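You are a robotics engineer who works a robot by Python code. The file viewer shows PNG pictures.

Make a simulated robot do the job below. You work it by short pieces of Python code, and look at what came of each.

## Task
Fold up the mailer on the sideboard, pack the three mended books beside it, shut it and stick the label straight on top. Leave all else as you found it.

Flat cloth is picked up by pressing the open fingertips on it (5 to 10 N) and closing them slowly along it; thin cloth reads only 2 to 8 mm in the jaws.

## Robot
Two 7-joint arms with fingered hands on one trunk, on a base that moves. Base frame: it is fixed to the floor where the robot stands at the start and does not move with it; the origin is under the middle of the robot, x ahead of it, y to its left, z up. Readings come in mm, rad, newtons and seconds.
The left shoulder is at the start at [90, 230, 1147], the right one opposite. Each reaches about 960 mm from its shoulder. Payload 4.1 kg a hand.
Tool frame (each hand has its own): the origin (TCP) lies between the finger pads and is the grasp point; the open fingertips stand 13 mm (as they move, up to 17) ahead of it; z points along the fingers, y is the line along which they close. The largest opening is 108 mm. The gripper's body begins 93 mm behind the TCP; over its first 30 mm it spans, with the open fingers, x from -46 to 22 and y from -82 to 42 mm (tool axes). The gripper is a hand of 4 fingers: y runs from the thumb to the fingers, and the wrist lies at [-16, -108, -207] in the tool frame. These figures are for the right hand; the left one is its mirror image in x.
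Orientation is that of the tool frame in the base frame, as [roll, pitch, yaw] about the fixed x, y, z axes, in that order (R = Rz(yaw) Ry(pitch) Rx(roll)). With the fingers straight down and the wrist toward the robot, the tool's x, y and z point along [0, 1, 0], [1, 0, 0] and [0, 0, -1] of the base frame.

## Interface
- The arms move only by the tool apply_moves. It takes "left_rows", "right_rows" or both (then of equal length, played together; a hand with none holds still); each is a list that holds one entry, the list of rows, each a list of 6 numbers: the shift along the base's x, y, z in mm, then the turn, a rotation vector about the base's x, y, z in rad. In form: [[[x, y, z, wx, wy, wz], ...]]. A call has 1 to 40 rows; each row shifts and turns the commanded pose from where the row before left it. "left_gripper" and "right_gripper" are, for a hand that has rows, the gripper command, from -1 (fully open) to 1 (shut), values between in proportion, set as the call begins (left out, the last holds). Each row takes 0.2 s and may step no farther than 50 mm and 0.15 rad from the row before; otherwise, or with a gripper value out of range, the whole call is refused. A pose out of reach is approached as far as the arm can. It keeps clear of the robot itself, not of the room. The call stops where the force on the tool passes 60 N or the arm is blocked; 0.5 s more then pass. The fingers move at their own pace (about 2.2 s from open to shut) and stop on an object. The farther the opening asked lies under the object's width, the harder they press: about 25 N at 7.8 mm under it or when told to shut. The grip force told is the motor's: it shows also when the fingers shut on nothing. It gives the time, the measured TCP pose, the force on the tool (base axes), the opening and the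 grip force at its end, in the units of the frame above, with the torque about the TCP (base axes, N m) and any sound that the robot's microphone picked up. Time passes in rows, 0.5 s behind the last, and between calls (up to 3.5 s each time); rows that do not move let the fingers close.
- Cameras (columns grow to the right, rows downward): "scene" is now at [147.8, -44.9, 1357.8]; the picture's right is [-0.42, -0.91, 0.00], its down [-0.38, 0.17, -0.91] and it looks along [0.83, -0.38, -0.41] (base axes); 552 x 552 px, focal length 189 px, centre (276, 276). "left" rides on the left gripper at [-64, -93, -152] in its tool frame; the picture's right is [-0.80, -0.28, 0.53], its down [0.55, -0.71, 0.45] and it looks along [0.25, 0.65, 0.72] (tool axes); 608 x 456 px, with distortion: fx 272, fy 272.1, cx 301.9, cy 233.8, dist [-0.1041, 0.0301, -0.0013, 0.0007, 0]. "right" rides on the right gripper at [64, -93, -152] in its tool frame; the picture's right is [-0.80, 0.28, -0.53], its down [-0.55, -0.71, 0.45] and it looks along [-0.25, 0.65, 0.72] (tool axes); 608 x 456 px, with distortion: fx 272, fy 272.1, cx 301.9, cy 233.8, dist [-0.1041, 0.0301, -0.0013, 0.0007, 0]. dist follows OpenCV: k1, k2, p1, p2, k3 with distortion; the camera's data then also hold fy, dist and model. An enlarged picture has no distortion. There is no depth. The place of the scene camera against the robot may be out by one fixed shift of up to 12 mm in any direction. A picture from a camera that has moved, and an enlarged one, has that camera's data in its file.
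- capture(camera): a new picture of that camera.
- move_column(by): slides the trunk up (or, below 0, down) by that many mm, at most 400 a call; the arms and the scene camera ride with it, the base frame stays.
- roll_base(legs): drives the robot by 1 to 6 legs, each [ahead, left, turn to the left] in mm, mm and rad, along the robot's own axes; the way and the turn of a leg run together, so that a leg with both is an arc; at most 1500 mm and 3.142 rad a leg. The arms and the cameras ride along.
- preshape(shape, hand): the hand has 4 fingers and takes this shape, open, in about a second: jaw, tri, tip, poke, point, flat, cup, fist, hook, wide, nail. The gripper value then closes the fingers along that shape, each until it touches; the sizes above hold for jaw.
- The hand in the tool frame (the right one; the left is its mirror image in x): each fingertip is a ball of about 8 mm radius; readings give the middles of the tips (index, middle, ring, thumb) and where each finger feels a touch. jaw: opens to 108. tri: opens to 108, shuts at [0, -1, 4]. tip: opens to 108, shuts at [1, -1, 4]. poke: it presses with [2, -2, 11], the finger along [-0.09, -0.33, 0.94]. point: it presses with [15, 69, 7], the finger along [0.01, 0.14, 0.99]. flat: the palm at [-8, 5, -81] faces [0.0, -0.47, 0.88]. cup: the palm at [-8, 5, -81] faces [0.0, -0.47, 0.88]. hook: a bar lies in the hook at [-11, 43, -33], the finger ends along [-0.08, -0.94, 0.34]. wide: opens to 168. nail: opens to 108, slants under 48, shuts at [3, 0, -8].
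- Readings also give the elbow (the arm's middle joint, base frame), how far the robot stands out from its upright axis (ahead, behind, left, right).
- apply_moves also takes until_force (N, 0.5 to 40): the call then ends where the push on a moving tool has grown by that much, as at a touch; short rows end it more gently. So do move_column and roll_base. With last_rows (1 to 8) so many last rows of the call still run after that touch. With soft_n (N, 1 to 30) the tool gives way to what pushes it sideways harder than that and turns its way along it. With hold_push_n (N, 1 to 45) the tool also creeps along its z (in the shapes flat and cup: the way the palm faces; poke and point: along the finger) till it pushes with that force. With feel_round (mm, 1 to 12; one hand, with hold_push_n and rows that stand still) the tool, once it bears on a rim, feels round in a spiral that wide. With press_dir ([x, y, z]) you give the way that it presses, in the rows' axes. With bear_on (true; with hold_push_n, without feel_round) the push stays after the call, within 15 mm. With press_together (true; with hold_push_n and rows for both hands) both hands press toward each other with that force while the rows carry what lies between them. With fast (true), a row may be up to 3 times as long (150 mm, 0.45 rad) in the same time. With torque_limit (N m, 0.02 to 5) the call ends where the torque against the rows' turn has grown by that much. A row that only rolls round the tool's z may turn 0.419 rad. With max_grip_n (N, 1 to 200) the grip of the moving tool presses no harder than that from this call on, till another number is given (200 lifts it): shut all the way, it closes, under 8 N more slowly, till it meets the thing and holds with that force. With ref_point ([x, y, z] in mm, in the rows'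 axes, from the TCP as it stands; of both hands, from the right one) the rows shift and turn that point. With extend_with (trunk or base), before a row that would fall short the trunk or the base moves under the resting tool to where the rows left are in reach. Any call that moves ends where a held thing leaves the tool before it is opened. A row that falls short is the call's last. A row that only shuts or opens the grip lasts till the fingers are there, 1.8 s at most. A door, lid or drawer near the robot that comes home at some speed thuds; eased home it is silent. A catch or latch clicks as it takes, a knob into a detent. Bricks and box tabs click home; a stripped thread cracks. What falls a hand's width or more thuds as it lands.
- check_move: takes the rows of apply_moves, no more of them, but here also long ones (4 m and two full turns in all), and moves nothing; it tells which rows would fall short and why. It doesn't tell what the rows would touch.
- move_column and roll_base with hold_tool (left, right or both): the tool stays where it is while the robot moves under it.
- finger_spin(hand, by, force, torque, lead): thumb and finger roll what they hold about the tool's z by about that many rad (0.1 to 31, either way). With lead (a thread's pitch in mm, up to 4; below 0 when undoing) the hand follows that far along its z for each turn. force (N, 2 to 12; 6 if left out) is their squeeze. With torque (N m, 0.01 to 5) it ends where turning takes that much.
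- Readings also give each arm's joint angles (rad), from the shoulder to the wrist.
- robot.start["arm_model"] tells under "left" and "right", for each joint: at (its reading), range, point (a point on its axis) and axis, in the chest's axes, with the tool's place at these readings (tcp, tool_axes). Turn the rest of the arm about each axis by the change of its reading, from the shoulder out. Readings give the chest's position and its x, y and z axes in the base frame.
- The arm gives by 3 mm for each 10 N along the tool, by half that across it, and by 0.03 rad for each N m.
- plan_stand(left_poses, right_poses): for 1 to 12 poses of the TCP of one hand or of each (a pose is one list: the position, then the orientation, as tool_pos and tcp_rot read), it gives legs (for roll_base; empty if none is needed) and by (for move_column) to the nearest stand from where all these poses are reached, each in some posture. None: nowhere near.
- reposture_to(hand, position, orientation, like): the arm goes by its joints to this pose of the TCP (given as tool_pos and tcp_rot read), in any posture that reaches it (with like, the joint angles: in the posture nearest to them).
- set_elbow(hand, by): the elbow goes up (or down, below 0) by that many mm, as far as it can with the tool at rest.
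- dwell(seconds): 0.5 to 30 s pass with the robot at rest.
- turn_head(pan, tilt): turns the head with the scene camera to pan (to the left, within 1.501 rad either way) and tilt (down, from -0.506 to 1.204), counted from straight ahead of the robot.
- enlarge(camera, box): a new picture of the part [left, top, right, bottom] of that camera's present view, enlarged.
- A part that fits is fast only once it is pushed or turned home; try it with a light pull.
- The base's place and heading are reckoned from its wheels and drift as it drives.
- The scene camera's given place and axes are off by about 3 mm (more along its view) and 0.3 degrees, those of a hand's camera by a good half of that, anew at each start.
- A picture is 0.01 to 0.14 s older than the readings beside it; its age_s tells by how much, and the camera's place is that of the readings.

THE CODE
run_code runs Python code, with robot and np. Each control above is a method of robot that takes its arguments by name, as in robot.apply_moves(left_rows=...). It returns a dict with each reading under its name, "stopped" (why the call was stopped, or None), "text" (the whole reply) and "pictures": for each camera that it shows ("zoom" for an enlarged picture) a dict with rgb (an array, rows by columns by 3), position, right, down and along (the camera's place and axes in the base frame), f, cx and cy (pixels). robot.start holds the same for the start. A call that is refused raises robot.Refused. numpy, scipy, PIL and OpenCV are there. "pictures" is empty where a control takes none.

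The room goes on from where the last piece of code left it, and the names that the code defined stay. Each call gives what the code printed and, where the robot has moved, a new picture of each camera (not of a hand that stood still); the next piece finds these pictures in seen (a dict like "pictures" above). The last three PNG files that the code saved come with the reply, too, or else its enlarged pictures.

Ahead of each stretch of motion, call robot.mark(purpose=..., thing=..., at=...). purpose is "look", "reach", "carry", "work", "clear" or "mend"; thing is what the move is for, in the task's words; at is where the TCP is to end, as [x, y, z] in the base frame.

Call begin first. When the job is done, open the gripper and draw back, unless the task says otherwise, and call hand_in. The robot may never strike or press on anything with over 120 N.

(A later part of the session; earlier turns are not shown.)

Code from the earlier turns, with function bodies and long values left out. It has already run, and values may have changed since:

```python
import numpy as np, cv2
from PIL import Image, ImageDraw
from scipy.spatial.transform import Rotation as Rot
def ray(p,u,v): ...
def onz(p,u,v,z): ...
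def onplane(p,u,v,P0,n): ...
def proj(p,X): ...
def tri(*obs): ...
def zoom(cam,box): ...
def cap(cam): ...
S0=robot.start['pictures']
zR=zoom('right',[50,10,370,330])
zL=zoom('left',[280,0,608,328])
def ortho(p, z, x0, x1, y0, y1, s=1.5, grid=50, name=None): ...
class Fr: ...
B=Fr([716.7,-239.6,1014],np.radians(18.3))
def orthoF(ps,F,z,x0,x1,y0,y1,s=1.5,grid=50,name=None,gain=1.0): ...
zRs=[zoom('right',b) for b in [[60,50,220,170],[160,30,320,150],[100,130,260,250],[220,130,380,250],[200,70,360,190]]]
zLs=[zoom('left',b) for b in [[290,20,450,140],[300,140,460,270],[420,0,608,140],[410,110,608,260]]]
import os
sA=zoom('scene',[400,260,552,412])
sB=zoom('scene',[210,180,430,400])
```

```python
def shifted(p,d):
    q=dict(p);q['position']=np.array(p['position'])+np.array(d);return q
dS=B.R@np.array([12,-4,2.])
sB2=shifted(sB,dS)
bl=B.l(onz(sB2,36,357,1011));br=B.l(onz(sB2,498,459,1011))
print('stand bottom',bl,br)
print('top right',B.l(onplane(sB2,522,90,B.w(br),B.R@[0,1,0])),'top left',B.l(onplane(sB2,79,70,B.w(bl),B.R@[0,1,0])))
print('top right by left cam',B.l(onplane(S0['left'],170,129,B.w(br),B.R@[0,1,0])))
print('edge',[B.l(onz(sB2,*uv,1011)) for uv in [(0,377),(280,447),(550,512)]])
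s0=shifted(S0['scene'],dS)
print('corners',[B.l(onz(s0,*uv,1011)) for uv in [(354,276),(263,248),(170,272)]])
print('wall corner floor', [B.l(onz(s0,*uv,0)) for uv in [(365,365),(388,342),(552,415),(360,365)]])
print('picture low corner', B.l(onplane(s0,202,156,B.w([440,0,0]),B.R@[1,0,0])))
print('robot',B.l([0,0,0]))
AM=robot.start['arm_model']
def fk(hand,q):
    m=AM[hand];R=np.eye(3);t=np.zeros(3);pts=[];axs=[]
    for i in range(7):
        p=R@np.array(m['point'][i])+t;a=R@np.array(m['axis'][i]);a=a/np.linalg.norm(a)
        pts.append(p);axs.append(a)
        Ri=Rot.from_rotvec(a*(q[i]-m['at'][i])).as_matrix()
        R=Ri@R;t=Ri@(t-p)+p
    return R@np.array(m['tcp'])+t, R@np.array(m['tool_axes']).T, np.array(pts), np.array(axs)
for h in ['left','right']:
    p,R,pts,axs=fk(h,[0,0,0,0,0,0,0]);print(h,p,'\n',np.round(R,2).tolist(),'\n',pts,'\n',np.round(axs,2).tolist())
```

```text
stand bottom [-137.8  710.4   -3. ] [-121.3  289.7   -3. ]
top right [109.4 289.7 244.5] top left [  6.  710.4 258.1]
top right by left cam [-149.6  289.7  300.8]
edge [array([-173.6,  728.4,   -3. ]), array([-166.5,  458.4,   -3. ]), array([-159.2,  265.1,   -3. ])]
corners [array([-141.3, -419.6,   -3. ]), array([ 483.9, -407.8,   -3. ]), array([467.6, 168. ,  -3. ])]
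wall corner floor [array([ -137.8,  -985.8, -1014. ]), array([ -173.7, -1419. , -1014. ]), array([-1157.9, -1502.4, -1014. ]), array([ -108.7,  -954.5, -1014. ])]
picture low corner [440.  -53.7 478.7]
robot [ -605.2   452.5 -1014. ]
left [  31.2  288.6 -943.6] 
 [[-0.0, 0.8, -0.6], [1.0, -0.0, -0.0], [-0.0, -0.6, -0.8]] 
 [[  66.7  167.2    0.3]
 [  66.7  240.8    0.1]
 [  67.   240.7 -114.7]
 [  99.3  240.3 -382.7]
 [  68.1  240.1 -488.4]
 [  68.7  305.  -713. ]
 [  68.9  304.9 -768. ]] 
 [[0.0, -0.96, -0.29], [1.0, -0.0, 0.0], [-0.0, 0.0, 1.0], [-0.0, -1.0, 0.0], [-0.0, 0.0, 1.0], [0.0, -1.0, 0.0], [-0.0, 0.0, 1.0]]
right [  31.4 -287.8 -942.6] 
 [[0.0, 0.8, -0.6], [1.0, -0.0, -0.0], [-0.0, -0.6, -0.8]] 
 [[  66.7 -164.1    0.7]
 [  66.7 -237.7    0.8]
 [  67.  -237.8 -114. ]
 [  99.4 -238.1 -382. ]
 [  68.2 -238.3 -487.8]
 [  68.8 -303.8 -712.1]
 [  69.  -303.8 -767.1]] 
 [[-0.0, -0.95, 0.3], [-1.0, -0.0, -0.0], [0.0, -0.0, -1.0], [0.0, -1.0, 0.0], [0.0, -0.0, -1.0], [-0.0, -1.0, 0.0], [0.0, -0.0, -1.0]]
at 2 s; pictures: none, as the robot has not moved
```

```python
from scipy.optimize import least_squares
R0=np.array([[0,1,0],[1,0,0],[0,0,-1.]]).T   # columns: tool x,y,z ; fingers down, wrist toward robot
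def rx(d):return Rot.from_euler('x',d,degrees=True).as_matrix()
def ry(d):return Rot.from_euler('y',d,degrees=True).as_matrix()
def rz(d):return Rot.from_euler('z',d,degrees=True).as_matrix()
def ik(hand,p,R,q0,w=0.02,qpref=None):
    rg=np.array(AM[hand]['range']);q0=np.clip(np.array(q0,float),rg[:,0]+.021,rg[:,1]-.021)
    qp=q0 if qpref is None else np.array(qpref)
    def f(q):
        pp,RR,_,_=fk(hand,q)
        return np.r_[(pp-p)/100,Rot.from_matrix(RR@R.T).as_rotvec()*2,w*(q-qp)]
    s=least_squares(f,q0,bounds=(rg[:,0]+.02,rg[:,1]-.02))
    pp,RR,pts,_=fk(hand,s.x)
    return s.x,np.linalg.norm(pp-p),np.degrees(np.linalg.norm(Rot.from_matrix(RR@R.T).as_rotvec())),pts
def test(hand,poses,bx,by,col):
    q=np.array(AM[hand]['at']);ch=np.array([bx+3.5,by-1.5,1117+col-1014])
    for n,p,R in poses:
        q,e,a,pts=ik(hand,np.array(p)-ch,R,q)
        print(f'{n:10s} e{e:5.1f} a{a:4.1f} q',np.round(q,2).tolist(),'elb',(pts[3]+ch).round(),'wr',(pts[5]+ch).round())
Lp=[('slide',[38,70,10],ry(-25)@rz(-90)@R0),('tilt',[-77,0,0],ry(-25)@rz(-90)@R0),('hold',[-10,0,10],ry(-35)@rz(-90)@R0),('hold2',[10,70,10],rx(-15)@rz(-90)@R0)]
Rp=[('dust',[235,-150,20],rx(50)@R0),('dust90',[87,-150,150],rx(50)@R0),('dust120',[-10,-150,120],rx(50)@R0),('front',[-135,-60,-25],ry(-60)@R0),('front2',[-50,-60,50],ry(-40)@R0),('earB',[90,-165,35],rx(45)@R0),('side',[-60,-240,-20],ry(-50)@R0),('side2',[0,-130,140],rx(20)@rz(90)@R0),('pinch',[0,-110,25],rz(90)@R0)]
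for bx,col in [(-580,120),(-580,220)]:
    print(bx,col);test('left',Lp,bx,0,col);test('right',Rp,bx,0,col)
```

```text
-580 120
slide      e  0.0 a 0.0 q [2.16, 0.75, -2.33, 1.84, -2.67, -0.1, -2.13] elb [-185.  315.  471.] wr [-35. 178. 204.]
tilt       e  0.0 a 0.0 q [2.14, 0.71, -2.11, 2.16, -2.61, 0.31, -2.1] elb [-180.  298.  469.] wr [-150.  108.  194.]
hold       e  0.0 a 0.0 q [2.1, 0.72, -2.1, 2.07, -2.72, 0.37, -2.15] elb [-172.  305.  455.] wr [-115.  108.  189.]
hold2      e  0.0 a 0.0 q [1.98, 0.84, -2.22, 1.64, -2.82, -0.61, -1.8] elb [-170.  364.  419.] wr [ 26. 228. 182.]
dust       e  0.0 a 0.0 q [0.89, 0.58, -0.3, 0.97, -1.72, 0.96, -2.85] elb [-187. -393.   60.] wr [ 127. -319.  141.]
dust90     e  0.0 a 0.0 q [0.78, 0.85, -0.22, 1.66, -1.79, 1.16, -2.28] elb [-240. -485.   84.] wr [ -21. -319.  271.]
dust120    e  0.0 a 0.0 q [0.56, 0.93, -0.14, 1.99, -1.82, 1.15, -2.12] elb [-304. -523.   56.] wr [-118. -319.  241.]
front      e 35.0 a23.3 q [-0.34, 0.29, -0.2, 2.46, -2.84, 0.43, -2.98] elb [-613. -339. -133.] wr [-341. -192.   -1.]
front2     e 25.8 a18.2 q [0.24, 0.17, -0.03, 2.49, -2.84, 1.38, -2.98] elb [-381. -296. -135.] wr [-244. -173.  146.]
earB       e  0.0 a 0.0 q [0.6, 0.2, 0.4, 1.68, -2.36, 1.64, -2.8] elb [-256. -303.  -64.] wr [ -18. -323.  170.]
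side       e  5.0 a 3.6 q [-0.21, 0.34, 0.13, 2.43, -2.84, 0.72, -2.98] elb [-562. -371. -134.] wr [-287. -274.   34.]
side2      e  0.1 a 0.0 q [2.19, 1.06, -2.29, 1.67, -2.84, -0.85, -1.7] elb [-242. -419.  478.] wr [  16. -302.  297.]
pinch      e  0.0 a 0.0 q [2.21, 0.72, -2.46, 1.7, -2.84, -0.62, -1.7] elb [-191. -304.  483.] wr [  16. -218.  232.]
-580 220
slide      e  0.0 a 0.0 q [1.88, 0.73, -2.21, 1.77, -2.65, 0.02, -2.33] elb [-143.  336.  480.] wr [-35. 178. 204.]
tilt       e  0.0 a 0.0 q [1.79, 0.69, -1.99, 2.09, -2.68, 0.46, -2.28] elb [-130.  326.  449.] wr [-150.  108.  194.]
hold       e  0.0 a 0.0 q [1.76, 0.7, -1.97, 2.01, -2.8, 0.5, -2.32] elb [-129.  331.  440.] wr [-115.  108.  189.]
hold2      e  0.0 a 0.0 q [1.76, 0.78, -2.16, 1.56, -2.84, -0.55, -1.92] elb [-140.  364.  441.] wr [ 26. 228. 182.]
dust       e  0.1 a 0.1 q [1.51, 0.73, -2.02, 0.95, -2.71, -0.39, -0.58] elb [-130. -372.  350.] wr [ 127. -319.  140.]
dust90     e  0.0 a 0.0 q [1.85, 1.16, -2.1, 1.75, -2.6, -0.06, -0.68] elb [-224. -472.  488.] wr [ -21. -319.  271.]
dust120    e  0.1 a 0.1 q [1.9, 1.22, -2.46, 1.96, -1.4, -0.34, -2.0] elb [-246. -492.  493.] wr [-118. -319.  241.]
front      e 29.0 a14.9 q [1.94, -0.38, -2.55, 2.35, 1.1, -1.99, -2.63] elb [-213.   36.  352.] wr [-363.  -13.   48.]
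front2     e 18.7 a 8.0 q [1.99, 0.08, -2.55, 2.41, 0.59, -1.88, -2.98] elb [-142.  -97.  446.] wr [-280.  -36.  140.]
earB       e  0.1 a 0.1 q [1.8, 0.89, -2.55, 1.54, -1.59, -0.45, -1.63] elb [-164. -407.  456.] wr [ -19. -323.  170.]
side       e 45.4 a31.4 q [1.24, 1.03, -2.55, 1.82, -1.05, -1.56, -2.98] elb [-218. -504.  294.] wr [-243. -364.   -7.]
side2      e  0.0 a 0.0 q [2.11, 0.85, -2.55, 1.6, -2.46, -0.89, -2.13] elb [-190. -361.  554.] wr [  16. -302.  297.]
pinch      e  0.0 a 0.0 q [2.04, 0.58, -2.55, 1.6, -2.58, -0.58, -2.01] elb [-146. -273.  519.] wr [  16. -218.  232.]
at 2 s; pictures: none, as the robot has not moved
```

```python
def test(hand,poses,bx,by,col,q0,qpref=None):
    q=np.array(q0);ch=np.array([bx+3.5,by-1.5,1117+col-1014])
    for n,p,R in poses:
        q,e,a,pts=ik(hand,np.array(p)-ch,R,q,qpref=qpref)
        print(f'{n:10s} e{e:5.1f} a{a:4.1f} q',np.round(q,2).tolist(),'elb',(pts[3]+ch).round(),'wr',(pts[5]+ch).round())
qn=[0.5,0.6,0,1.5,0,-0.9,0]
for bx,col in [(-580,200),(-600,280)]:
    print(bx,col);test('left',Lp,bx,0,col,qn,qn);test('right',Rp,bx,0,col,qn,qn)
```

```text
-580 200
slide      e  0.0 a 0.0 q [0.62, 0.53, -0.56, 2.04, 0.93, -1.35, -0.65] elb [-256.  390.   50.] wr [-35. 178. 204.]
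tilt       e  0.0 a 0.0 q [0.56, 0.48, -0.82, 2.32, 0.65, -1.4, -0.34] elb [-277.  375.   24.] wr [-150.  108.  194.]
hold       e  0.0 a 0.0 q [0.6, 0.48, -0.81, 2.2, 0.56, -1.26, -0.47] elb [-265.  372.   32.] wr [-116.  108.  189.]
hold2      e  0.0 a 0.0 q [0.59, 0.36, -0.23, 1.84, 1.33, -1.62, -0.69] elb [-258.  341.   25.] wr [ 26. 228. 182.]
dust       e  0.0 a 0.0 q [0.79, 0.15, 0.22, 1.24, 0.76, -1.26, 0.34] elb [-201. -261.   63.] wr [ 127. -319.  141.]
dust90     e  0.0 a 0.0 q [0.61, 0.21, 0.14, 2.0, 0.8, -1.65, 0.81] elb [-251. -295.   18.] wr [ -21. -319.  271.]
dust120    e  0.0 a 0.0 q [0.37, 0.29, 0.05, 2.31, 0.86, -1.61, 0.95] elb [-334. -341.  -25.] wr [-118. -319.  241.]
front      e  0.0 a 0.0 q [-0.04, 0.43, -1.08, 1.99, -1.53, -1.12, 1.6] elb [-510. -373.  -56.] wr [-368.  -76.  -15.]
front2     e  0.0 a 0.0 q [-0.05, -0.13, -0.68, 2.21, -0.81, -1.05, 0.5] elb [-504. -172.  -74.] wr [-266.  -76.  139.]
earB       e  0.0 a 0.0 q [0.46, 0.18, 0.09, 1.9, 0.72, -1.49, 0.6] elb [-302. -294.  -18.] wr [ -18. -323.  170.]
side       e  0.0 a 0.0 q [-0.34, -0.05, -0.21, 2.26, -0.22, -0.43, 0.1] elb [-607. -209.  -67.] wr [-288. -256.   30.]
side2      e  0.0 a 0.0 q [0.69, 0.49, -0.02, 1.94, 1.61, -1.72, -0.53] elb [-231. -386.   73.] wr [  16. -302.  297.]
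pinch      e  0.0 a 0.0 q [0.66, 0.45, -0.32, 1.92, 1.28, -1.75, -0.56] elb [-238. -368.   56.] wr [  16. -218.  232.]
-600 280
slide      e  0.0 a 0.0 q [0.55, 0.48, -0.61, 1.87, 0.87, -1.21, -0.8] elb [-296.  376.  105.] wr [-35. 178. 204.]
tilt       e  0.0 a 0.0 q [0.46, 0.47, -0.86, 2.14, 0.58, -1.22, -0.48] elb [-330.  375.   81.] wr [-150.  108.  194.]
hold       e  0.0 a 0.0 q [0.52, 0.46, -0.87, 2.02, 0.51, -1.07, -0.57] elb [-311.  370.   91.] wr [-116.  108.  189.]
hold2      e  0.0 a 0.0 q [0.55, 0.28, -0.22, 1.65, 1.24, -1.57, -0.9] elb [-292.  315.   85.] wr [ 26. 228. 182.]
dust       e  0.0 a 0.0 q [0.84, 0.14, 0.26, 0.92, 0.82, -1.09, 0.12] elb [-209. -255.  157.] wr [ 127. -319.  141.]
dust90     e  0.0 a 0.0 q [0.53, 0.17, 0.12, 1.87, 0.77, -1.5, 0.65] elb [-300. -286.   75.] wr [ -21. -319.  271.]
dust120    e  0.0 a 0.0 q [0.27, 0.22, 0.03, 2.17, 0.79, -1.47, 0.75] elb [-390. -317.   33.] wr [-118. -319.  241.]
front      e  0.0 a 0.0 q [-0.65, -0.38, -0.49, 1.9, -0.07, 0.26, -0.45] elb [-693.  -70.   77.] wr [-368.  -76.  -15.]
front2     e  0.0 a 0.0 q [-0.19, -0.21, -0.56, 2.0, -0.86, -0.7, 0.55] elb [-567. -144.   13.] wr [-266.  -76.  139.]
earB       e  0.0 a 0.0 q [0.42, 0.15, 0.08, 1.71, 0.72, -1.32, 0.44] elb [-337. -284.   52.] wr [ -18. -323.  170.]
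side       e  0.0 a 0.0 q [-0.33, -0.1, -0.15, 2.02, -0.11, -0.2, -0.01] elb [-619. -194.   12.] wr [-288. -256.   30.]
side2      e  0.0 a 0.0 q [0.61, 0.41, -0.04, 1.82, 1.49, -1.71, -0.72] elb [-272. -365.  121.] wr [  16. -302.  297.]
pinch      e  0.0 a 0.0 q [0.6, 0.38, -0.34, 1.75, 1.15, -1.67, -0.75] elb [-277. -347.  108.] wr [  16. -218.  232.]
at 2 s; pictures: none, as the robot has not moved
```

```python
def brief(r,hands=('left','right')):
    print('t',r['t'],'stopped:',r['stopped'])
    for h in hands:
        print(h,'pos',np.round(B.l(r[h+'_tool_pos']),1),'F',np.round(np.array(r[h+'_contact_force'])@B.R,1),'open',r[h+'_opening'],'grip',r[h+'_grasp_force'],r[h+'_shape'],'q',r[h+'_joint angles'],'elb',B.l(r[h+'_elbow']).round())
    known=('t:','left_','right_','trunk travel','robot x','stands out','chest ','head pan')
    for l in r['text'].split('\n'):
        if not l.startswith(known) or 'touch' in l or 'feel' in l: print('  >',l)
tgt=B.w([-735,-60,0])[:2];th=B.a
V=np.array([[np.sin(th)/th,-(1-np.cos(th))/th],[(1-np.cos(th))/th,np.sin(th)/th]])
leg=np.linalg.solve(V,tgt);print(tgt,leg)
robot.mark(purpose="reach", thing="mailer", at=B.w([-248,-43,370]).tolist())
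r=robot.move_column(by=200)
r=robot.roll_base(legs=[[float(leg[0]),float(leg[1]),float(th)]])
r=robot.turn_head(pan=0.0,tilt=0.7)
ST=r;brief(r);print(r['robot x, y, heading'],r['stands out'],r['chest position'])
```

```text
[  37.7 -527.3] [ -46.8 -528.9]
t 9.9 stopped: None
left pos [-251.7  -40.7  370.6] F [-0.9 -0.9  0. ] open 107.4 grip 0.0 jaw q [1.986, 0.874, -1.091, 1.859, -1.604, 1.73, -1.724] elb [-341.  306.  528.]
right pos [-338.5 -396.4  400.7] F [0.9 0.4 0.3] open 107.7 grip 0.2 jaw q [0.311, 2.005, 0.417, 1.986, -1.218, 1.464, -2.503] elb [-664. -630.  480.]
[29.9, -520.6, 0.302] [569.0, 289.0, 427.0, 664.0] [36.6, -520.3, 1317.3]
at 10 s; pictures: scene, right, left
```

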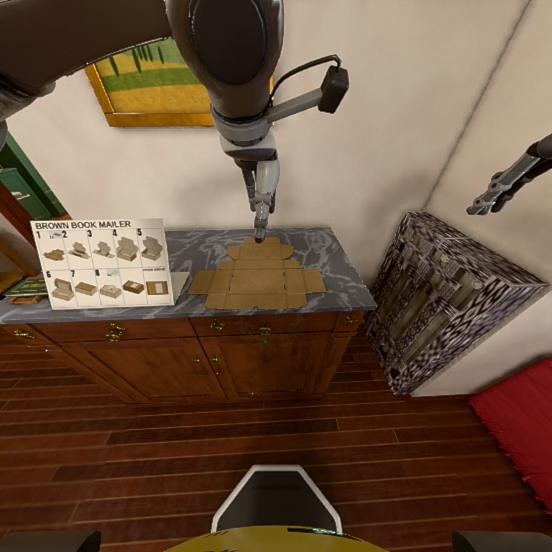

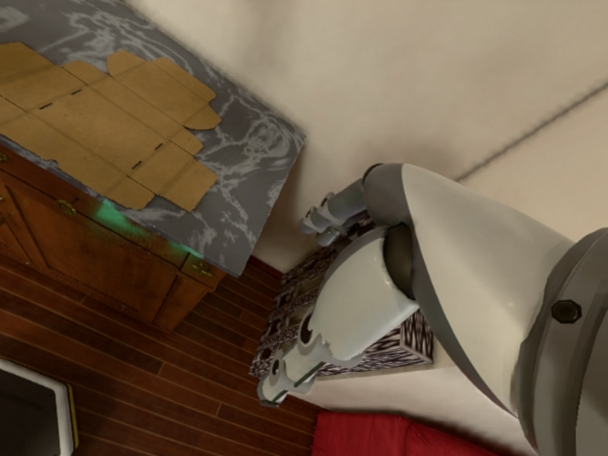

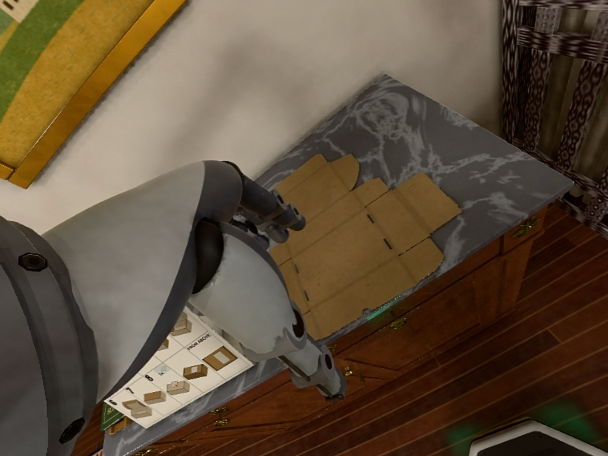

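```python
REF=np.array(orthoF([zR]+zRs,B,0,-200,420,-320,320,s=1.6,grid=0))
REFL=np.array(orthoF([zL]+zLs,B,0,-200,420,-320,320,s=1.6,grid=0))
def zoom_at(cam,X,half,p=None):
    p=p or cap(cam);u,v=proj(p,X)[0];h,w=p['rgb'].shape[:2]
    hy=half*h/w
    u=np.clip(u,half,w-half);v=np.clip(v,hy,h-hy)
    return zoom(cam,[u-half,v-hy,u+half,v+hy])
a=zoom('right',[0,30,240,220]);b=zoom('left',[250,140,490,340]);c=zoom('scene',[180,200,340,360])
orthoF([a],B,0,-200,420,-320,320,s=1.6,name='oR.png',gain=1.4)
orthoF([b],B,0,-200,420,-320,320,s=1.6,name='oL.png',gain=1.4)
orthoF([c],B,0,-200,420,-320,320,s=1.6,name='oS.png',gain=1.4)
```

```text
at 10 s; pictures: oR.png, oL.png, oS.png
```

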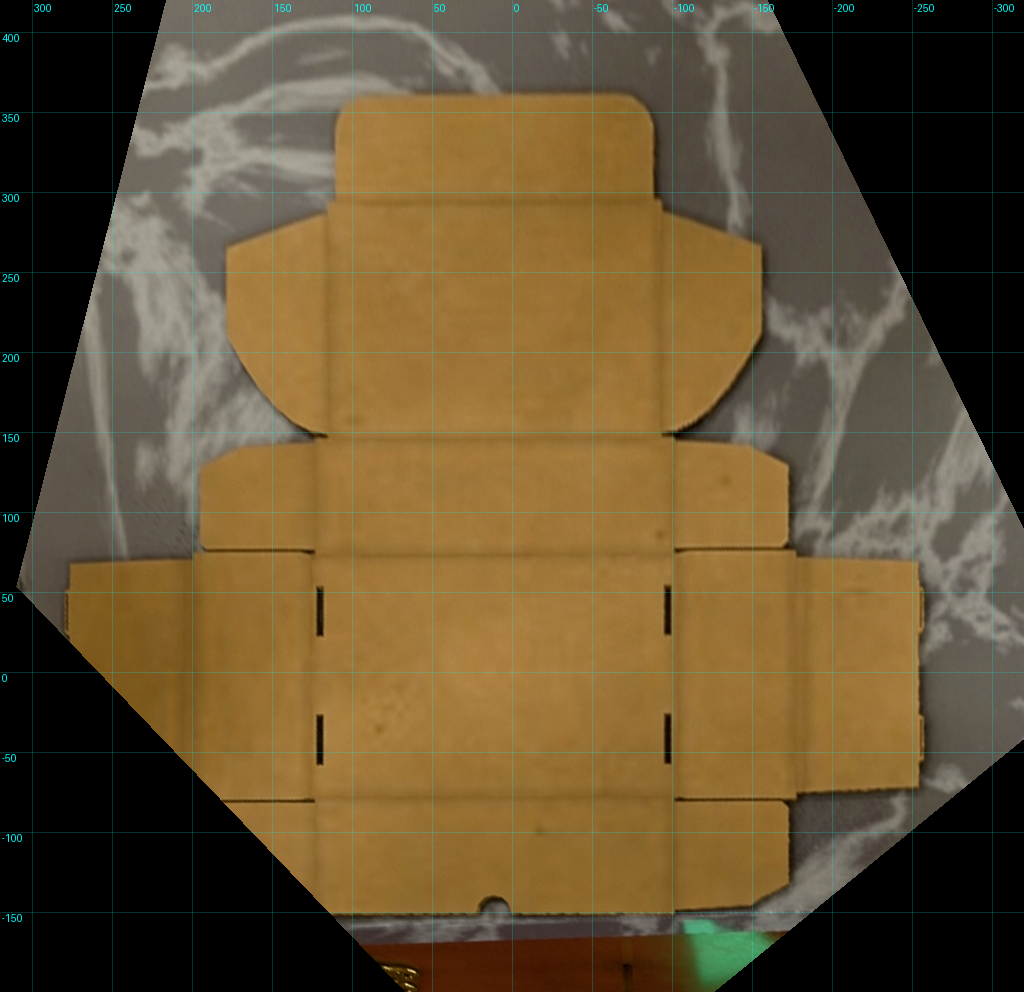

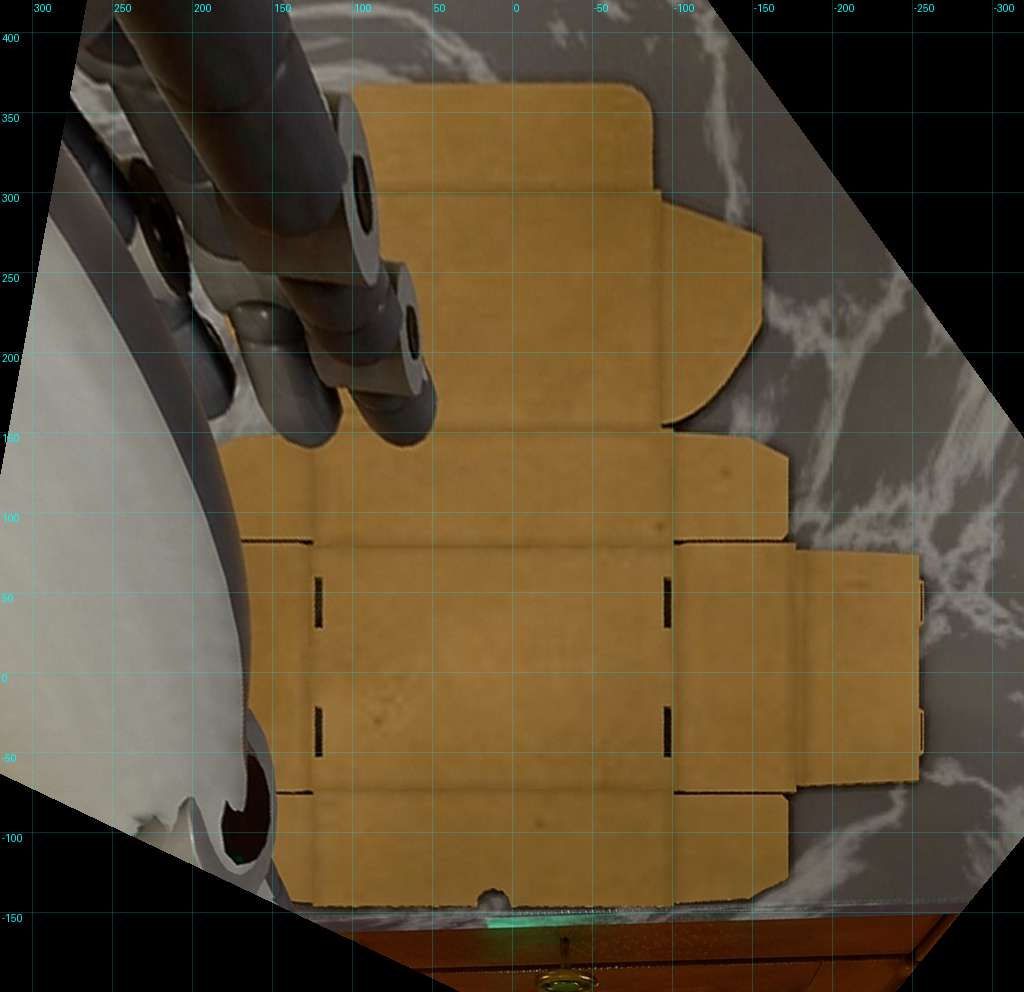

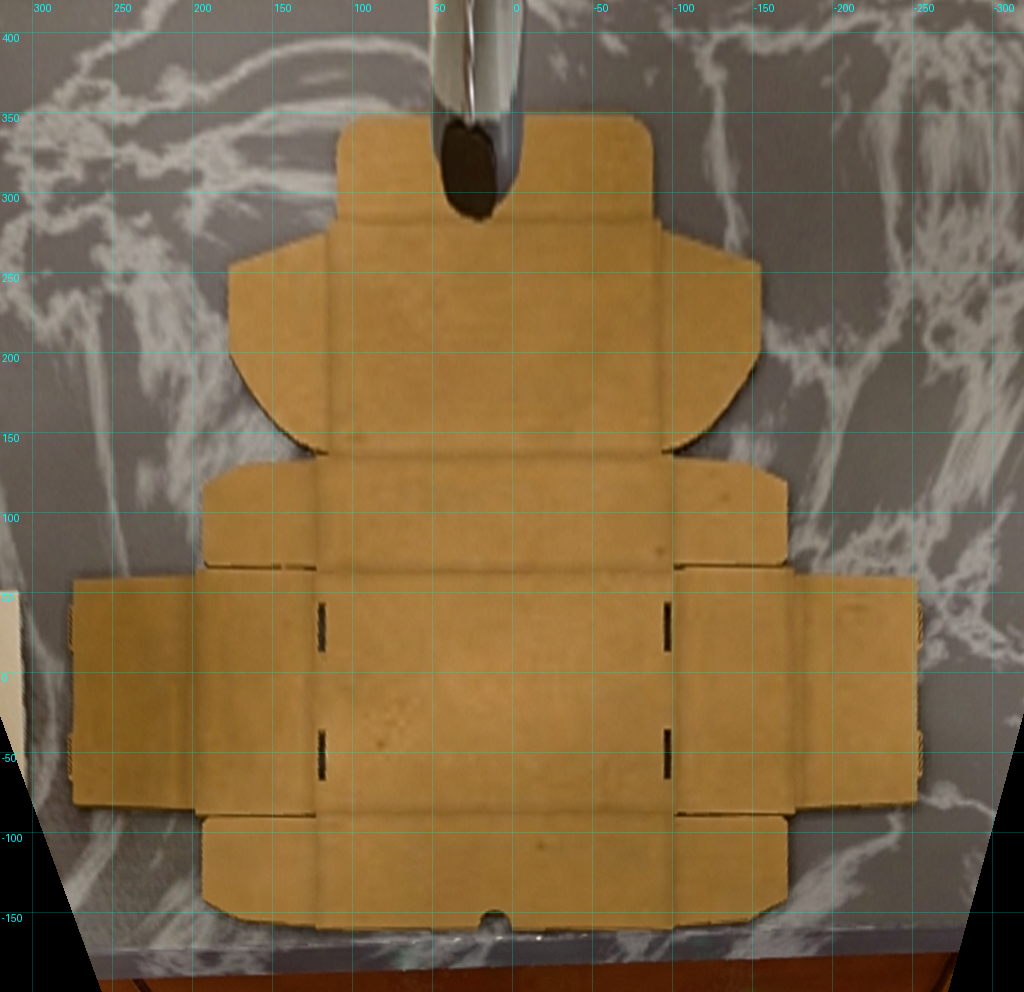

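```python
B=Fr(B.w([0,12,0]),B.a)
# scene camera shift from ortho picks (px in oS -> true blank coords)
Bold=Fr(B.w([0,-12,0]),B.a)
picks=[((322,627),(40.5,109.4)),((322,755),(-40.5,109.4)),((667,627),(40.5,-109.4)),((667,754),(-40.5,-109.4)),((73,580),(71,267)),((73,803),(-71,267)),((917,578),(71,-267)),((917,802),(-71,-267)),((229,266),(269,168)),((761,264),(269,-168))]
uv=[proj(c,Bold.w([420-v/1.6,320-u/1.6,0]))[0] for (u,v),_ in picks]
Xs=np.array([B.w([*t,0]) for _,t in picks])
s=least_squares(lambda d:(proj(shifted(c,d),Xs)-np.array(uv)).ravel(),[0,0,0]);dS=s.x;print('dS',dS,dS@B.R,np.abs(s.fun).max())
def chest(r): return np.array(r['chest position']),np.array(r['chest axes']).T
def Rtool(r,h): return Rot.from_euler('xyz',r[h+'_tcp_rot']).as_matrix()
def ikw(h,r,p,R,q0,qpref=None):
    cp,cR=chest(r);q,e,a,pts=ik(h,cR.T@(np.array(p)-cp),cR.T@R,q0,qpref=qpref);return q,e,a,pts@cR.T+cp
def fkw(h,r,q):
    cp,cR=chest(r);p,R,pts,_=fk(h,q);return cR@p+cp,cR@R,pts@cR.T+cp
for h in ['left','right']:
    print(h,fkw(h,ST,ST[h+'_joint angles'])[0]-ST[h+'_tool_pos'])
RL=B.R@ry(-25)@rx(-4)@rz(-90)@R0; pL=B.w([-85,50,80])
RR=B.R@rx(48)@R0; pR=B.w([95,-320,70])
for h,p,R in [('left',pL,RL),('right',pR,RR)]:
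    q1,e,a,pts=ikw(h,ST,p,R,qn,qn);q0=np.array(ST[h+'_joint angles']);print(h,np.round(q1,2).tolist(),e,a)
    globals()['q1'+h]=q1
    for t in np.linspace(0,1,11):
        pp,_,pts=fkw(h,ST,q0+(q1-q0)*t);print('  ',B.l(pp).round(),B.l(pts[5]).round(),B.l(pts[3]).round())
```

```text
dS [4.1 1.7 6.4] [4.4 0.4 6.4] 0.4858472915752543
left [-2.5  0.9  2.7]
right [-2.4  1.2  2.7]
left [0.68, 0.56, -0.33, 1.99, 1.14, -1.45, -0.76] 0.011046774906699874 0.010894764088443767
   [-254.  -51.  373.] [-362.  -34.  580.] [-340.  294.  530.]
   [-327. -131.  364.] [-352.  -24.  571.] [-318.  296.  489.]
   [-391. -184.  417.] [-335.  -10.  563.] [-301.  299.  445.]
   [-406. -202.  511.] [-312.    8.  553.] [-290.  303.  399.]
   [-354. -183.  603.] [-283.   30.  537.] [-285.  308.  351.]
   [-245. -139.  647.] [-250.   54.  513.] [-287.  313.  302.]
   [-116.  -83.  615.] [-218.   79.  480.] [-295.  319.  253.]
   [-13. -32. 509.] [-189.  105.  436.] [-309.  324.  206.]
   [ 30.   6. 357.] [-168.  129.  385.] [-330.  328.  160.]
   [  1.  30. 203.] [-156.  152.  327.] [-357.  332.  117.]
   [-85.  50.  80.] [-154.  172.  267.] [-390.  335.   77.]
right [0.93, 0.31, 0.32, 1.07, 0.84, -1.37, 0.23] 0.012470167082126256 0.009217967637915124
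   [-340. -407.  403.] [-449. -422.  610.] [-660. -644.  483.]
   [-313. -347.  486.] [-446. -481.  624.] [-640. -667.  427.]
   [-304. -353.  608.] [-436. -546.  621.] [-612. -678.  371.]
   [-297. -442.  715.] [-415. -609.  601.] [-578. -678.  317.]
   [-270. -590.  755.] [-380. -664.  563.] [-539. -666.  267.]
   [-206. -741.  703.] [-332. -703.  509.] [-497. -641.  223.]
   [-108. -832.  569.] [-271. -720.  445.] [-455. -606.  186.]
   [   1. -821.  396.] [-203. -707.  376.] [-415. -560.  156.]
   [  86. -707.  234.] [-132. -663.  308.] [-380. -506.  136.]
   [ 121. -523.  121.] [ -66. -588.  246.] [-350. -444.  124.]
   [  95. -320.   70.] [ -13. -485.  196.] [-329. -378.  120.]
at 10 s; pictures: none, as the robot has not moved
```

```python
def eul(R): return Rot.from_matrix(R).as_euler('xyz').tolist()
robot.mark(purpose="reach", thing="mailer", at=pL.tolist())
try:
    r=robot.reposture_to(hand='left',position=pL.tolist(),orientation=eul(RL),like=[float(x) for x in q1left]);ST=r;brief(r)
except robot.Refused as e: print('refused',e)
```

```text
t 14.5 stopped: None
left pos [-85.   48.5  79.8] F [ 0.1 -0.7  0.2] open 107.6 grip 0.1 jaw q [0.695, 0.597, -0.363, 2.0, 1.155, -1.426, -0.744] elb [-389.  342.   84.]
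right pos [-338.5 -408.1  400.8] F [-0.5  0.2 -1.1] open 107.7 grip 0.1 jaw q [0.312, 2.004, 0.417, 1.984, -1.218, 1.468, -2.503] elb [-661. -647.  480.]
at 15 s; pictures: scene, left
```

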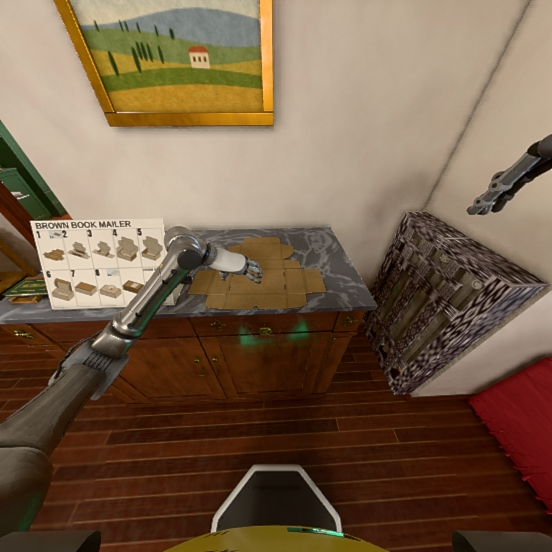

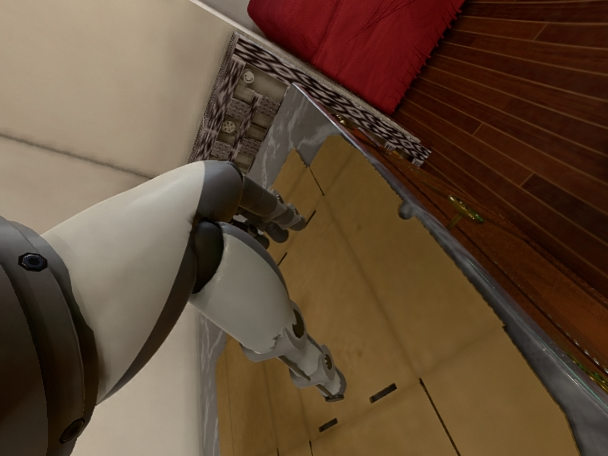

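```python
sc=shifted(seen['scene'],dS)
fl=[B.l(onz(sc,*uv,0)) for uv in [(365,333),(395,396),(410,396),(468,399)]];print(fl)
print(B.l(onplane(sc,408,211,B.w(fl[1]),B.R@[0,1,0])),B.l(onplane(sc,481,290,B.w(fl[1]),B.R@[0,1,0])))
print('table',[B.l(onz(sc,*uv,1011)) for uv in [(376,307),(330,228),(180,314),(0,321)]])
```

```text
[array([  395.3,  -903. , -1014. ]), array([ -120.7,  -925.4, -1014. ]), array([ -122.3, -1033. , -1014. ]), array([ -147.3, -1433.8, -1014. ])]
[ 589.8 -925.4   56. ] [ -37.1 -925.4  -32.4]
table [array([-145.8, -430.8,   -3. ]), array([ 479.8, -411.4,   -3. ]), array([-166.3,  260.7,   -3. ]), array([-186.3,  853. ,   -3. ])]
at 15 s; pictures: none, as the robot has not moved
```

```python
robot.mark(purpose="reach", thing="mailer lid", at=pR.tolist())
try:
    r=robot.reposture_to(hand='right',position=pR.tolist(),orientation=eul(RR),like=[float(x) for x in q1right]);ST=r;brief(r)
    r=robot.preshape(shape='poke',hand='right');ST=r;brief(r);print(r['right_fingertips'])
except robot.Refused as e: print('refused',e)
```

```text
t 19.7 stopped: None
left pos [-85.3  49.9  79.8] F [ 0.2  0.6 -0.3] open 107.6 grip 0.1 jaw q [0.689, 0.597, -0.358, 2.009, 1.159, -1.424, -0.742] elb [-391.  347.   83.]
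right pos [  94.8 -319.8   70. ] F [-0.6 -0.4 -0.2] open 107.7 grip 0.0 jaw q [0.916, 0.309, 0.307, 1.101, 0.843, -1.381, 0.244] elb [-332. -376.  113.]
t 21.3 stopped: None
left pos [-85.3  50.   79.9] F [0.1 0.5 0.1] open 107.6 grip 0.1 jaw q [0.689, 0.597, -0.358, 2.009, 1.159, -1.424, -0.742] elb [-392.  347.   83.]
right pos [  95.  -320.    69.8] F [ 0.3  0.4 -0.5] open 0.0 grip 0.0 poke q [0.915, 0.307, 0.307, 1.105, 0.841, -1.381, 0.246] elb [-333. -381.  114.]
[[1.8, 8.5, 5.1], [-10.8, -2.6, -48.2], [-27.5, -8.5, -53.7], [6.9, 0.3, -41.7]]
at 21 s; pictures: scene, right
```

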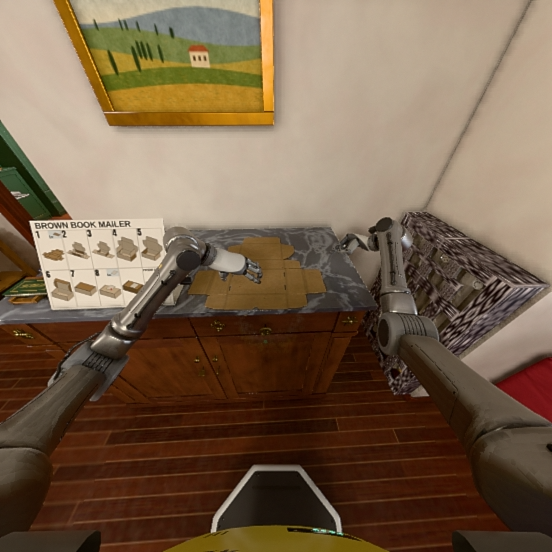

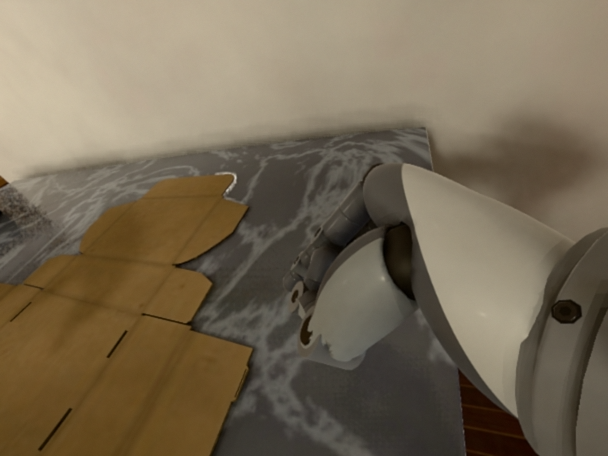

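```python
from scipy.spatial.transform import Slerp
CMD={h:[np.array(ST[h+'_tool_pos'],float),Rtool(ST,h)] for h in ['left','right']}
def sync(h=None):
    for k in ([h] if h else ['left','right']): CMD[k]=[np.array(ST[k+'_tool_pos'],float),Rtool(ST,k)]
def resample(start,wps,v=35,w=0.11,n=None,ease=True):
    P=[start[0]]+[np.array(p,float) for p,_ in wps];Rs=[start[1]]+[R for _,R in wps]
    c=[0]
    for i in range(1,len(P)):
        vi=v[i-1] if hasattr(v,'__len__') else v
        c.append(c[-1]+max(np.linalg.norm(P[i]-P[i-1])/vi,np.linalg.norm(Rot.from_matrix(Rs[i]@Rs[i-1].T).as_rotvec())/w,1e-6))
    c=np.array(c);N=n or max(1,int(np.ceil(c[-1]))+(1 if ease and c[-1]>1.5 else 0))
    wt=np.ones(N)
    if ease and N>=3: wt[0]=wt[-1]=0.5
    s=np.cumsum(wt)/wt.sum()*c[-1];s[-1]=c[-1]
    sl=Slerp(c,Rot.from_matrix(np.array(Rs)))
    return [(np.array([np.interp(t,c,[p[k] for p in P]) for k in range(3)]),sl(t).as_matrix()) for t in s]
def torows(start,poses):
    rows=[];p0,R0_=start
    for p,R in poses:
        rows.append([float(x) for x in np.r_[p-p0,Rot.from_matrix(R@R0_.T).as_rotvec()]]);p0,R0_=p,R
    return rows
def plan(L=None,R=None,v=35,w=0.11,n=None,ease=True,hold=0,vL=None,vR=None):
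    d={h:x for h,x in (('left',L),('right',R)) if x is not None};vv={'left':vL or v,'right':vR or v}
    N=n or max(len(resample(CMD[h],x,vv[h],w,None,ease)) for h,x in d.items())
    ps={h:resample(CMD[h],x,vv[h],w,N,ease) for h,x in d.items()}
    for h in ps: ps[h]+= [ps[h][-1]]*hold
    return ps,{h+'_rows':[torows(CMD[h],ps[h])] for h in ps}
def chk(L=None,R=None,**k):
    ps,rows=plan(L,R,**k);t=robot.check_move(**rows)['text'];print(len(list(ps.values())[0]),'rows;',t);return t
def go(L=None,R=None,v=35,w=0.11,n=None,ease=True,hold=0,vL=None,vR=None,gl=None,gr=None,quiet=False,**kw):
    global ST
    ps,rows=plan(L,R,v,w,n,ease,hold,vL,vR)
    if gl is not None: kw['left_gripper']=float(gl)
    if gr is not None: kw['right_gripper']=float(gr)
    r=robot.apply_moves(**rows,**kw);ST=r
    for h in ps:
        if r['stopped'] or 'hold_push_n' in kw or 'soft_n' in kw: sync(h)
        else: CMD[h]=list(ps[h][-1])
    if not quiet:
        brief(r,tuple(ps))
        for h in ps: print('   err',h,(np.array(r[h+'_tool_pos'])-ps[h][-1][0])@B.R,round(np.degrees(np.linalg.norm(Rot.from_matrix(Rtool(r,h)@ps[h][-1][1].T).as_rotvec())),1))
    return r
def tips(h,F=None,r=None):
    r=r or ST;F=F or B
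    return F.l(np.array(r[h+'_fingertips'])@Rtool(r,h).T+np.array(r[h+'_tool_pos']))
def gv(opening): return 1-2*opening/108
robot.mark(purpose="reach", thing="mailer", at=B.w([-75,50,12]).tolist())
r=go(L=[(B.w([-77,50,26]),RL)],gl=gv(45),n=6)
print(ST['left_fingertips']);print(tips('left'));print(ST['right_fingertips'])
```

```text
t 23.0 stopped: None
left pos [-77.   51.4  24.3] F [ 0.7 -0.8  0.9] open 45.6 grip 0.2 jaw q [0.623, 0.564, -0.394, 1.943, 1.103, -1.351, -0.833] elb [-410.  339.   59.]
  > left joints allow a turn about the tool's z of: [4.014, -1.571]
   err left [ 0.   1.4 -1.7] 0.1
[[-8.1, 29.8, 4.7], [11.0, 29.9, 3.9], [27.2, 31.3, 0.6], [2.7, -31.7, 3.6]]
[[-83.3  21.3  18.6]
 [-66.3  21.3  27.4]
 [-53.   20.1  37.3]
 [-72.1  82.7  20.1]]
[[1.7, 1.3, 3.7], [-10.4, -3.3, -51.1], [-26.3, -7.8, -59.1], [5.7, -3.2, -43.0]]
at 23 s; pictures: scene, left
```

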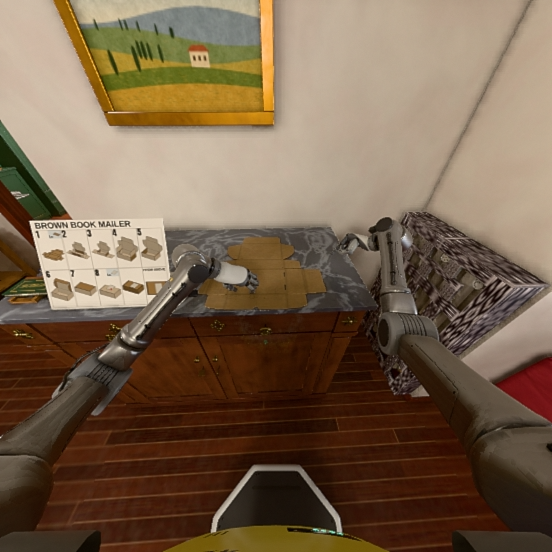

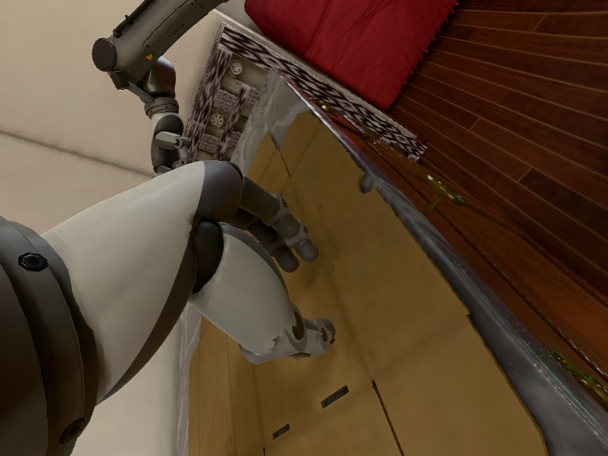

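```python
RL=B.R@rz(10)@rx(-1.4)@B.R.T@RL
r=go(L=[(B.w([-70,50,19]),RL),(B.w([-70,50,4]),RL)],v=5,w=0.06,ease=False,until_force=6)
print(ST['left_fingertips']);print(tips('left'));print(r['text'])
```

```text
t 24.8 stopped: stopped in row 6 (left hand): the force on the tool changed by as much as was asked; the commanded pose now lies on the row's line, as far along as the tool got
left pos [-69.1  49.4  13.7] F [-0.2  0.1 -0.1] open 45.7 grip 0.1 jaw q [0.583, 0.522, -0.414, 1.96, 0.92, -1.307, -0.674] elb [-419.  328.   42.]
  > left_touch: [-, -, -, [-0.3, -33.6, 13.1]]
  > left joints allow a turn about the tool's z of: [4.189, -1.396]
  > stopped in row 6 (left hand): the force on the tool changed by as much as was asked; the commanded pose now lies on the row's line, as far along as the tool got
   err left [ 0.9 -0.6  9.7] 0.3
[[-8.6, 30.2, 4.4], [11.0, 29.9, 3.9], [27.5, 29.9, 0.5], [3.5, -30.5, 1.4]]
[[-70.5  18.1   8.6]
 [-53.3  21.7  17.3]
 [-40.   24.6  27.3]
 [-69.9  80.   11.3]]
t: 24.8
left_tool_pos: [631.8, -203.0, 1027.7]
left_tcp_rot: [3.049, -0.434, 0.506]
left_contact_force: [-0.2, 0.0, -0.1]
left_wrist_torque: [0.0, 0.0, -0.02]
left_opening: 45.7
left_grasp_force: 0.1
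left_shape: jaw
left_fingertips: [[-8.6, 30.2, 4.4], [11.0, 29.9, 3.9], [27.5, 29.9, 0.5], [3.5, -30.5, 1.4]]
left_touch: [-, -, -, [-0.3, -33.6, 13.1]]
left_joint angles: [0.583, 0.522, -0.414, 1.96, 0.92, -1.307, -0.674]
left_elbow: [212.5, -48.6, 1055.8]
right_tool_pos: [903.9, -502.2, 1083.9]
right_tcp_rot: [3.141, -0.839, 1.888]
right_contact_force: [-0.2, -0.4, 0.1]
right_wrist_torque: [0.0, 0.0, 0.0]
right_opening: 0.0
right_grasp_force: 0.0
right_shape: poke
right_fingertips: [[1.7, 1.3, 3.7], [-10.4, -3.3, -51.1], [-26.3, -7.8, -59.1], [5.7, -3.2, -43.0]]
right_joint angles: [0.916, 0.309, 0.307, 1.105, 0.843, -1.381, 0.246]
right_elbow: [516.0, -694.2, 1128.3]
left joints allow a turn about the tool's z of: [4.189, -1.396]
trunk travel left (down, up): [-823.0, 117.0]
robot x, y, heading: [29.9, -520.6, 0.302]
stands out: [884.0, 289.0, 474.0, 469.0]
chest position: [37.6, -517.8, 1315.8]
chest axes: [[0.9536, 0.3009, -0.0048], [-0.3009, 0.9537, 0.0001], [0.0046, 0.0013, 1.0]]
head pan, tilt: [-0.002, 0.7]
stopped in row 6 (left hand): the force on the tool changed by as much as was asked; the commanded pose now lies on the row's line, as far along as the tool got
at 25 s; pictures: scene, left
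```

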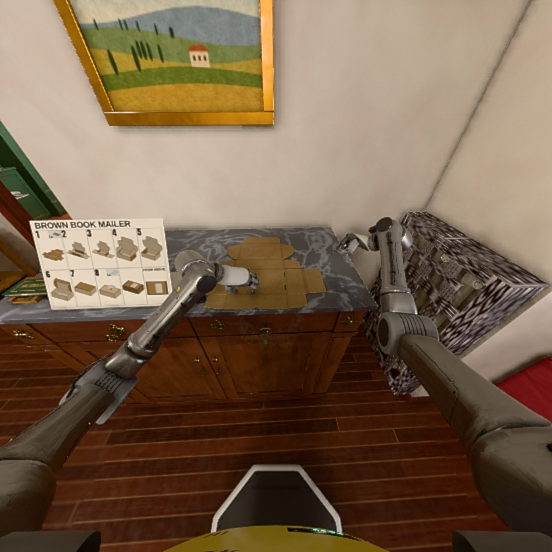

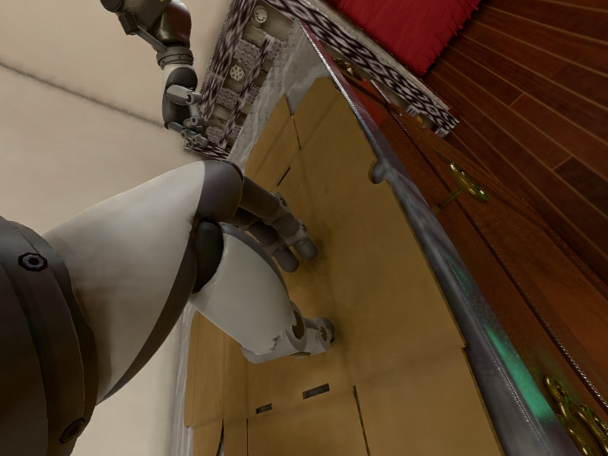

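```python
robot.mark(purpose="work", thing="mailer", at=B.w([-187,-10,5]).tolist())
p0=B.l(CMD['left'][0])
r=go(L=[(B.w(p0+[0,0,-1.5]),RL),(B.w([-145,-10,p0[2]-1.5]),RL)],v=[0.8,14],hold_push_n=7,press_dir=[0,0,-1])
print(tips('left'))
def SC(box=None):
    return shifted(zoom('scene',box) if box else cap('scene'),dS)
c=SC([180,210,350,380]);orthoF([c],B,0,-300,350,-380,280,s=1.5,name='oS.png',gain=1.4)
```

```text
t 27.3 stopped: None
left pos [-146.8   -8.6   14.3] F [1.4 2.3 9. ] open 44.1 grip 0.0 jaw q [0.501, 0.45, -0.529, 2.178, 0.726, -1.367, -0.496] elb [-447.  307.   11.]
  > left_touch: [[-12.9, 31.6, 13.6], -, -, [-0.3, -33.5, 11.8]]
  > left joints allow a turn about the tool's z of: [4.363, -1.222]
   err left [-1.8  1.4  2.1] 0.7
[[-148.2  -38.6    8.6]
 [-131.   -36.3   18.5]
 [-117.8  -33.3   28.6]
 [-147.5   22.    11.5]]
at 27 s; pictures: scene, left, oS.png
```

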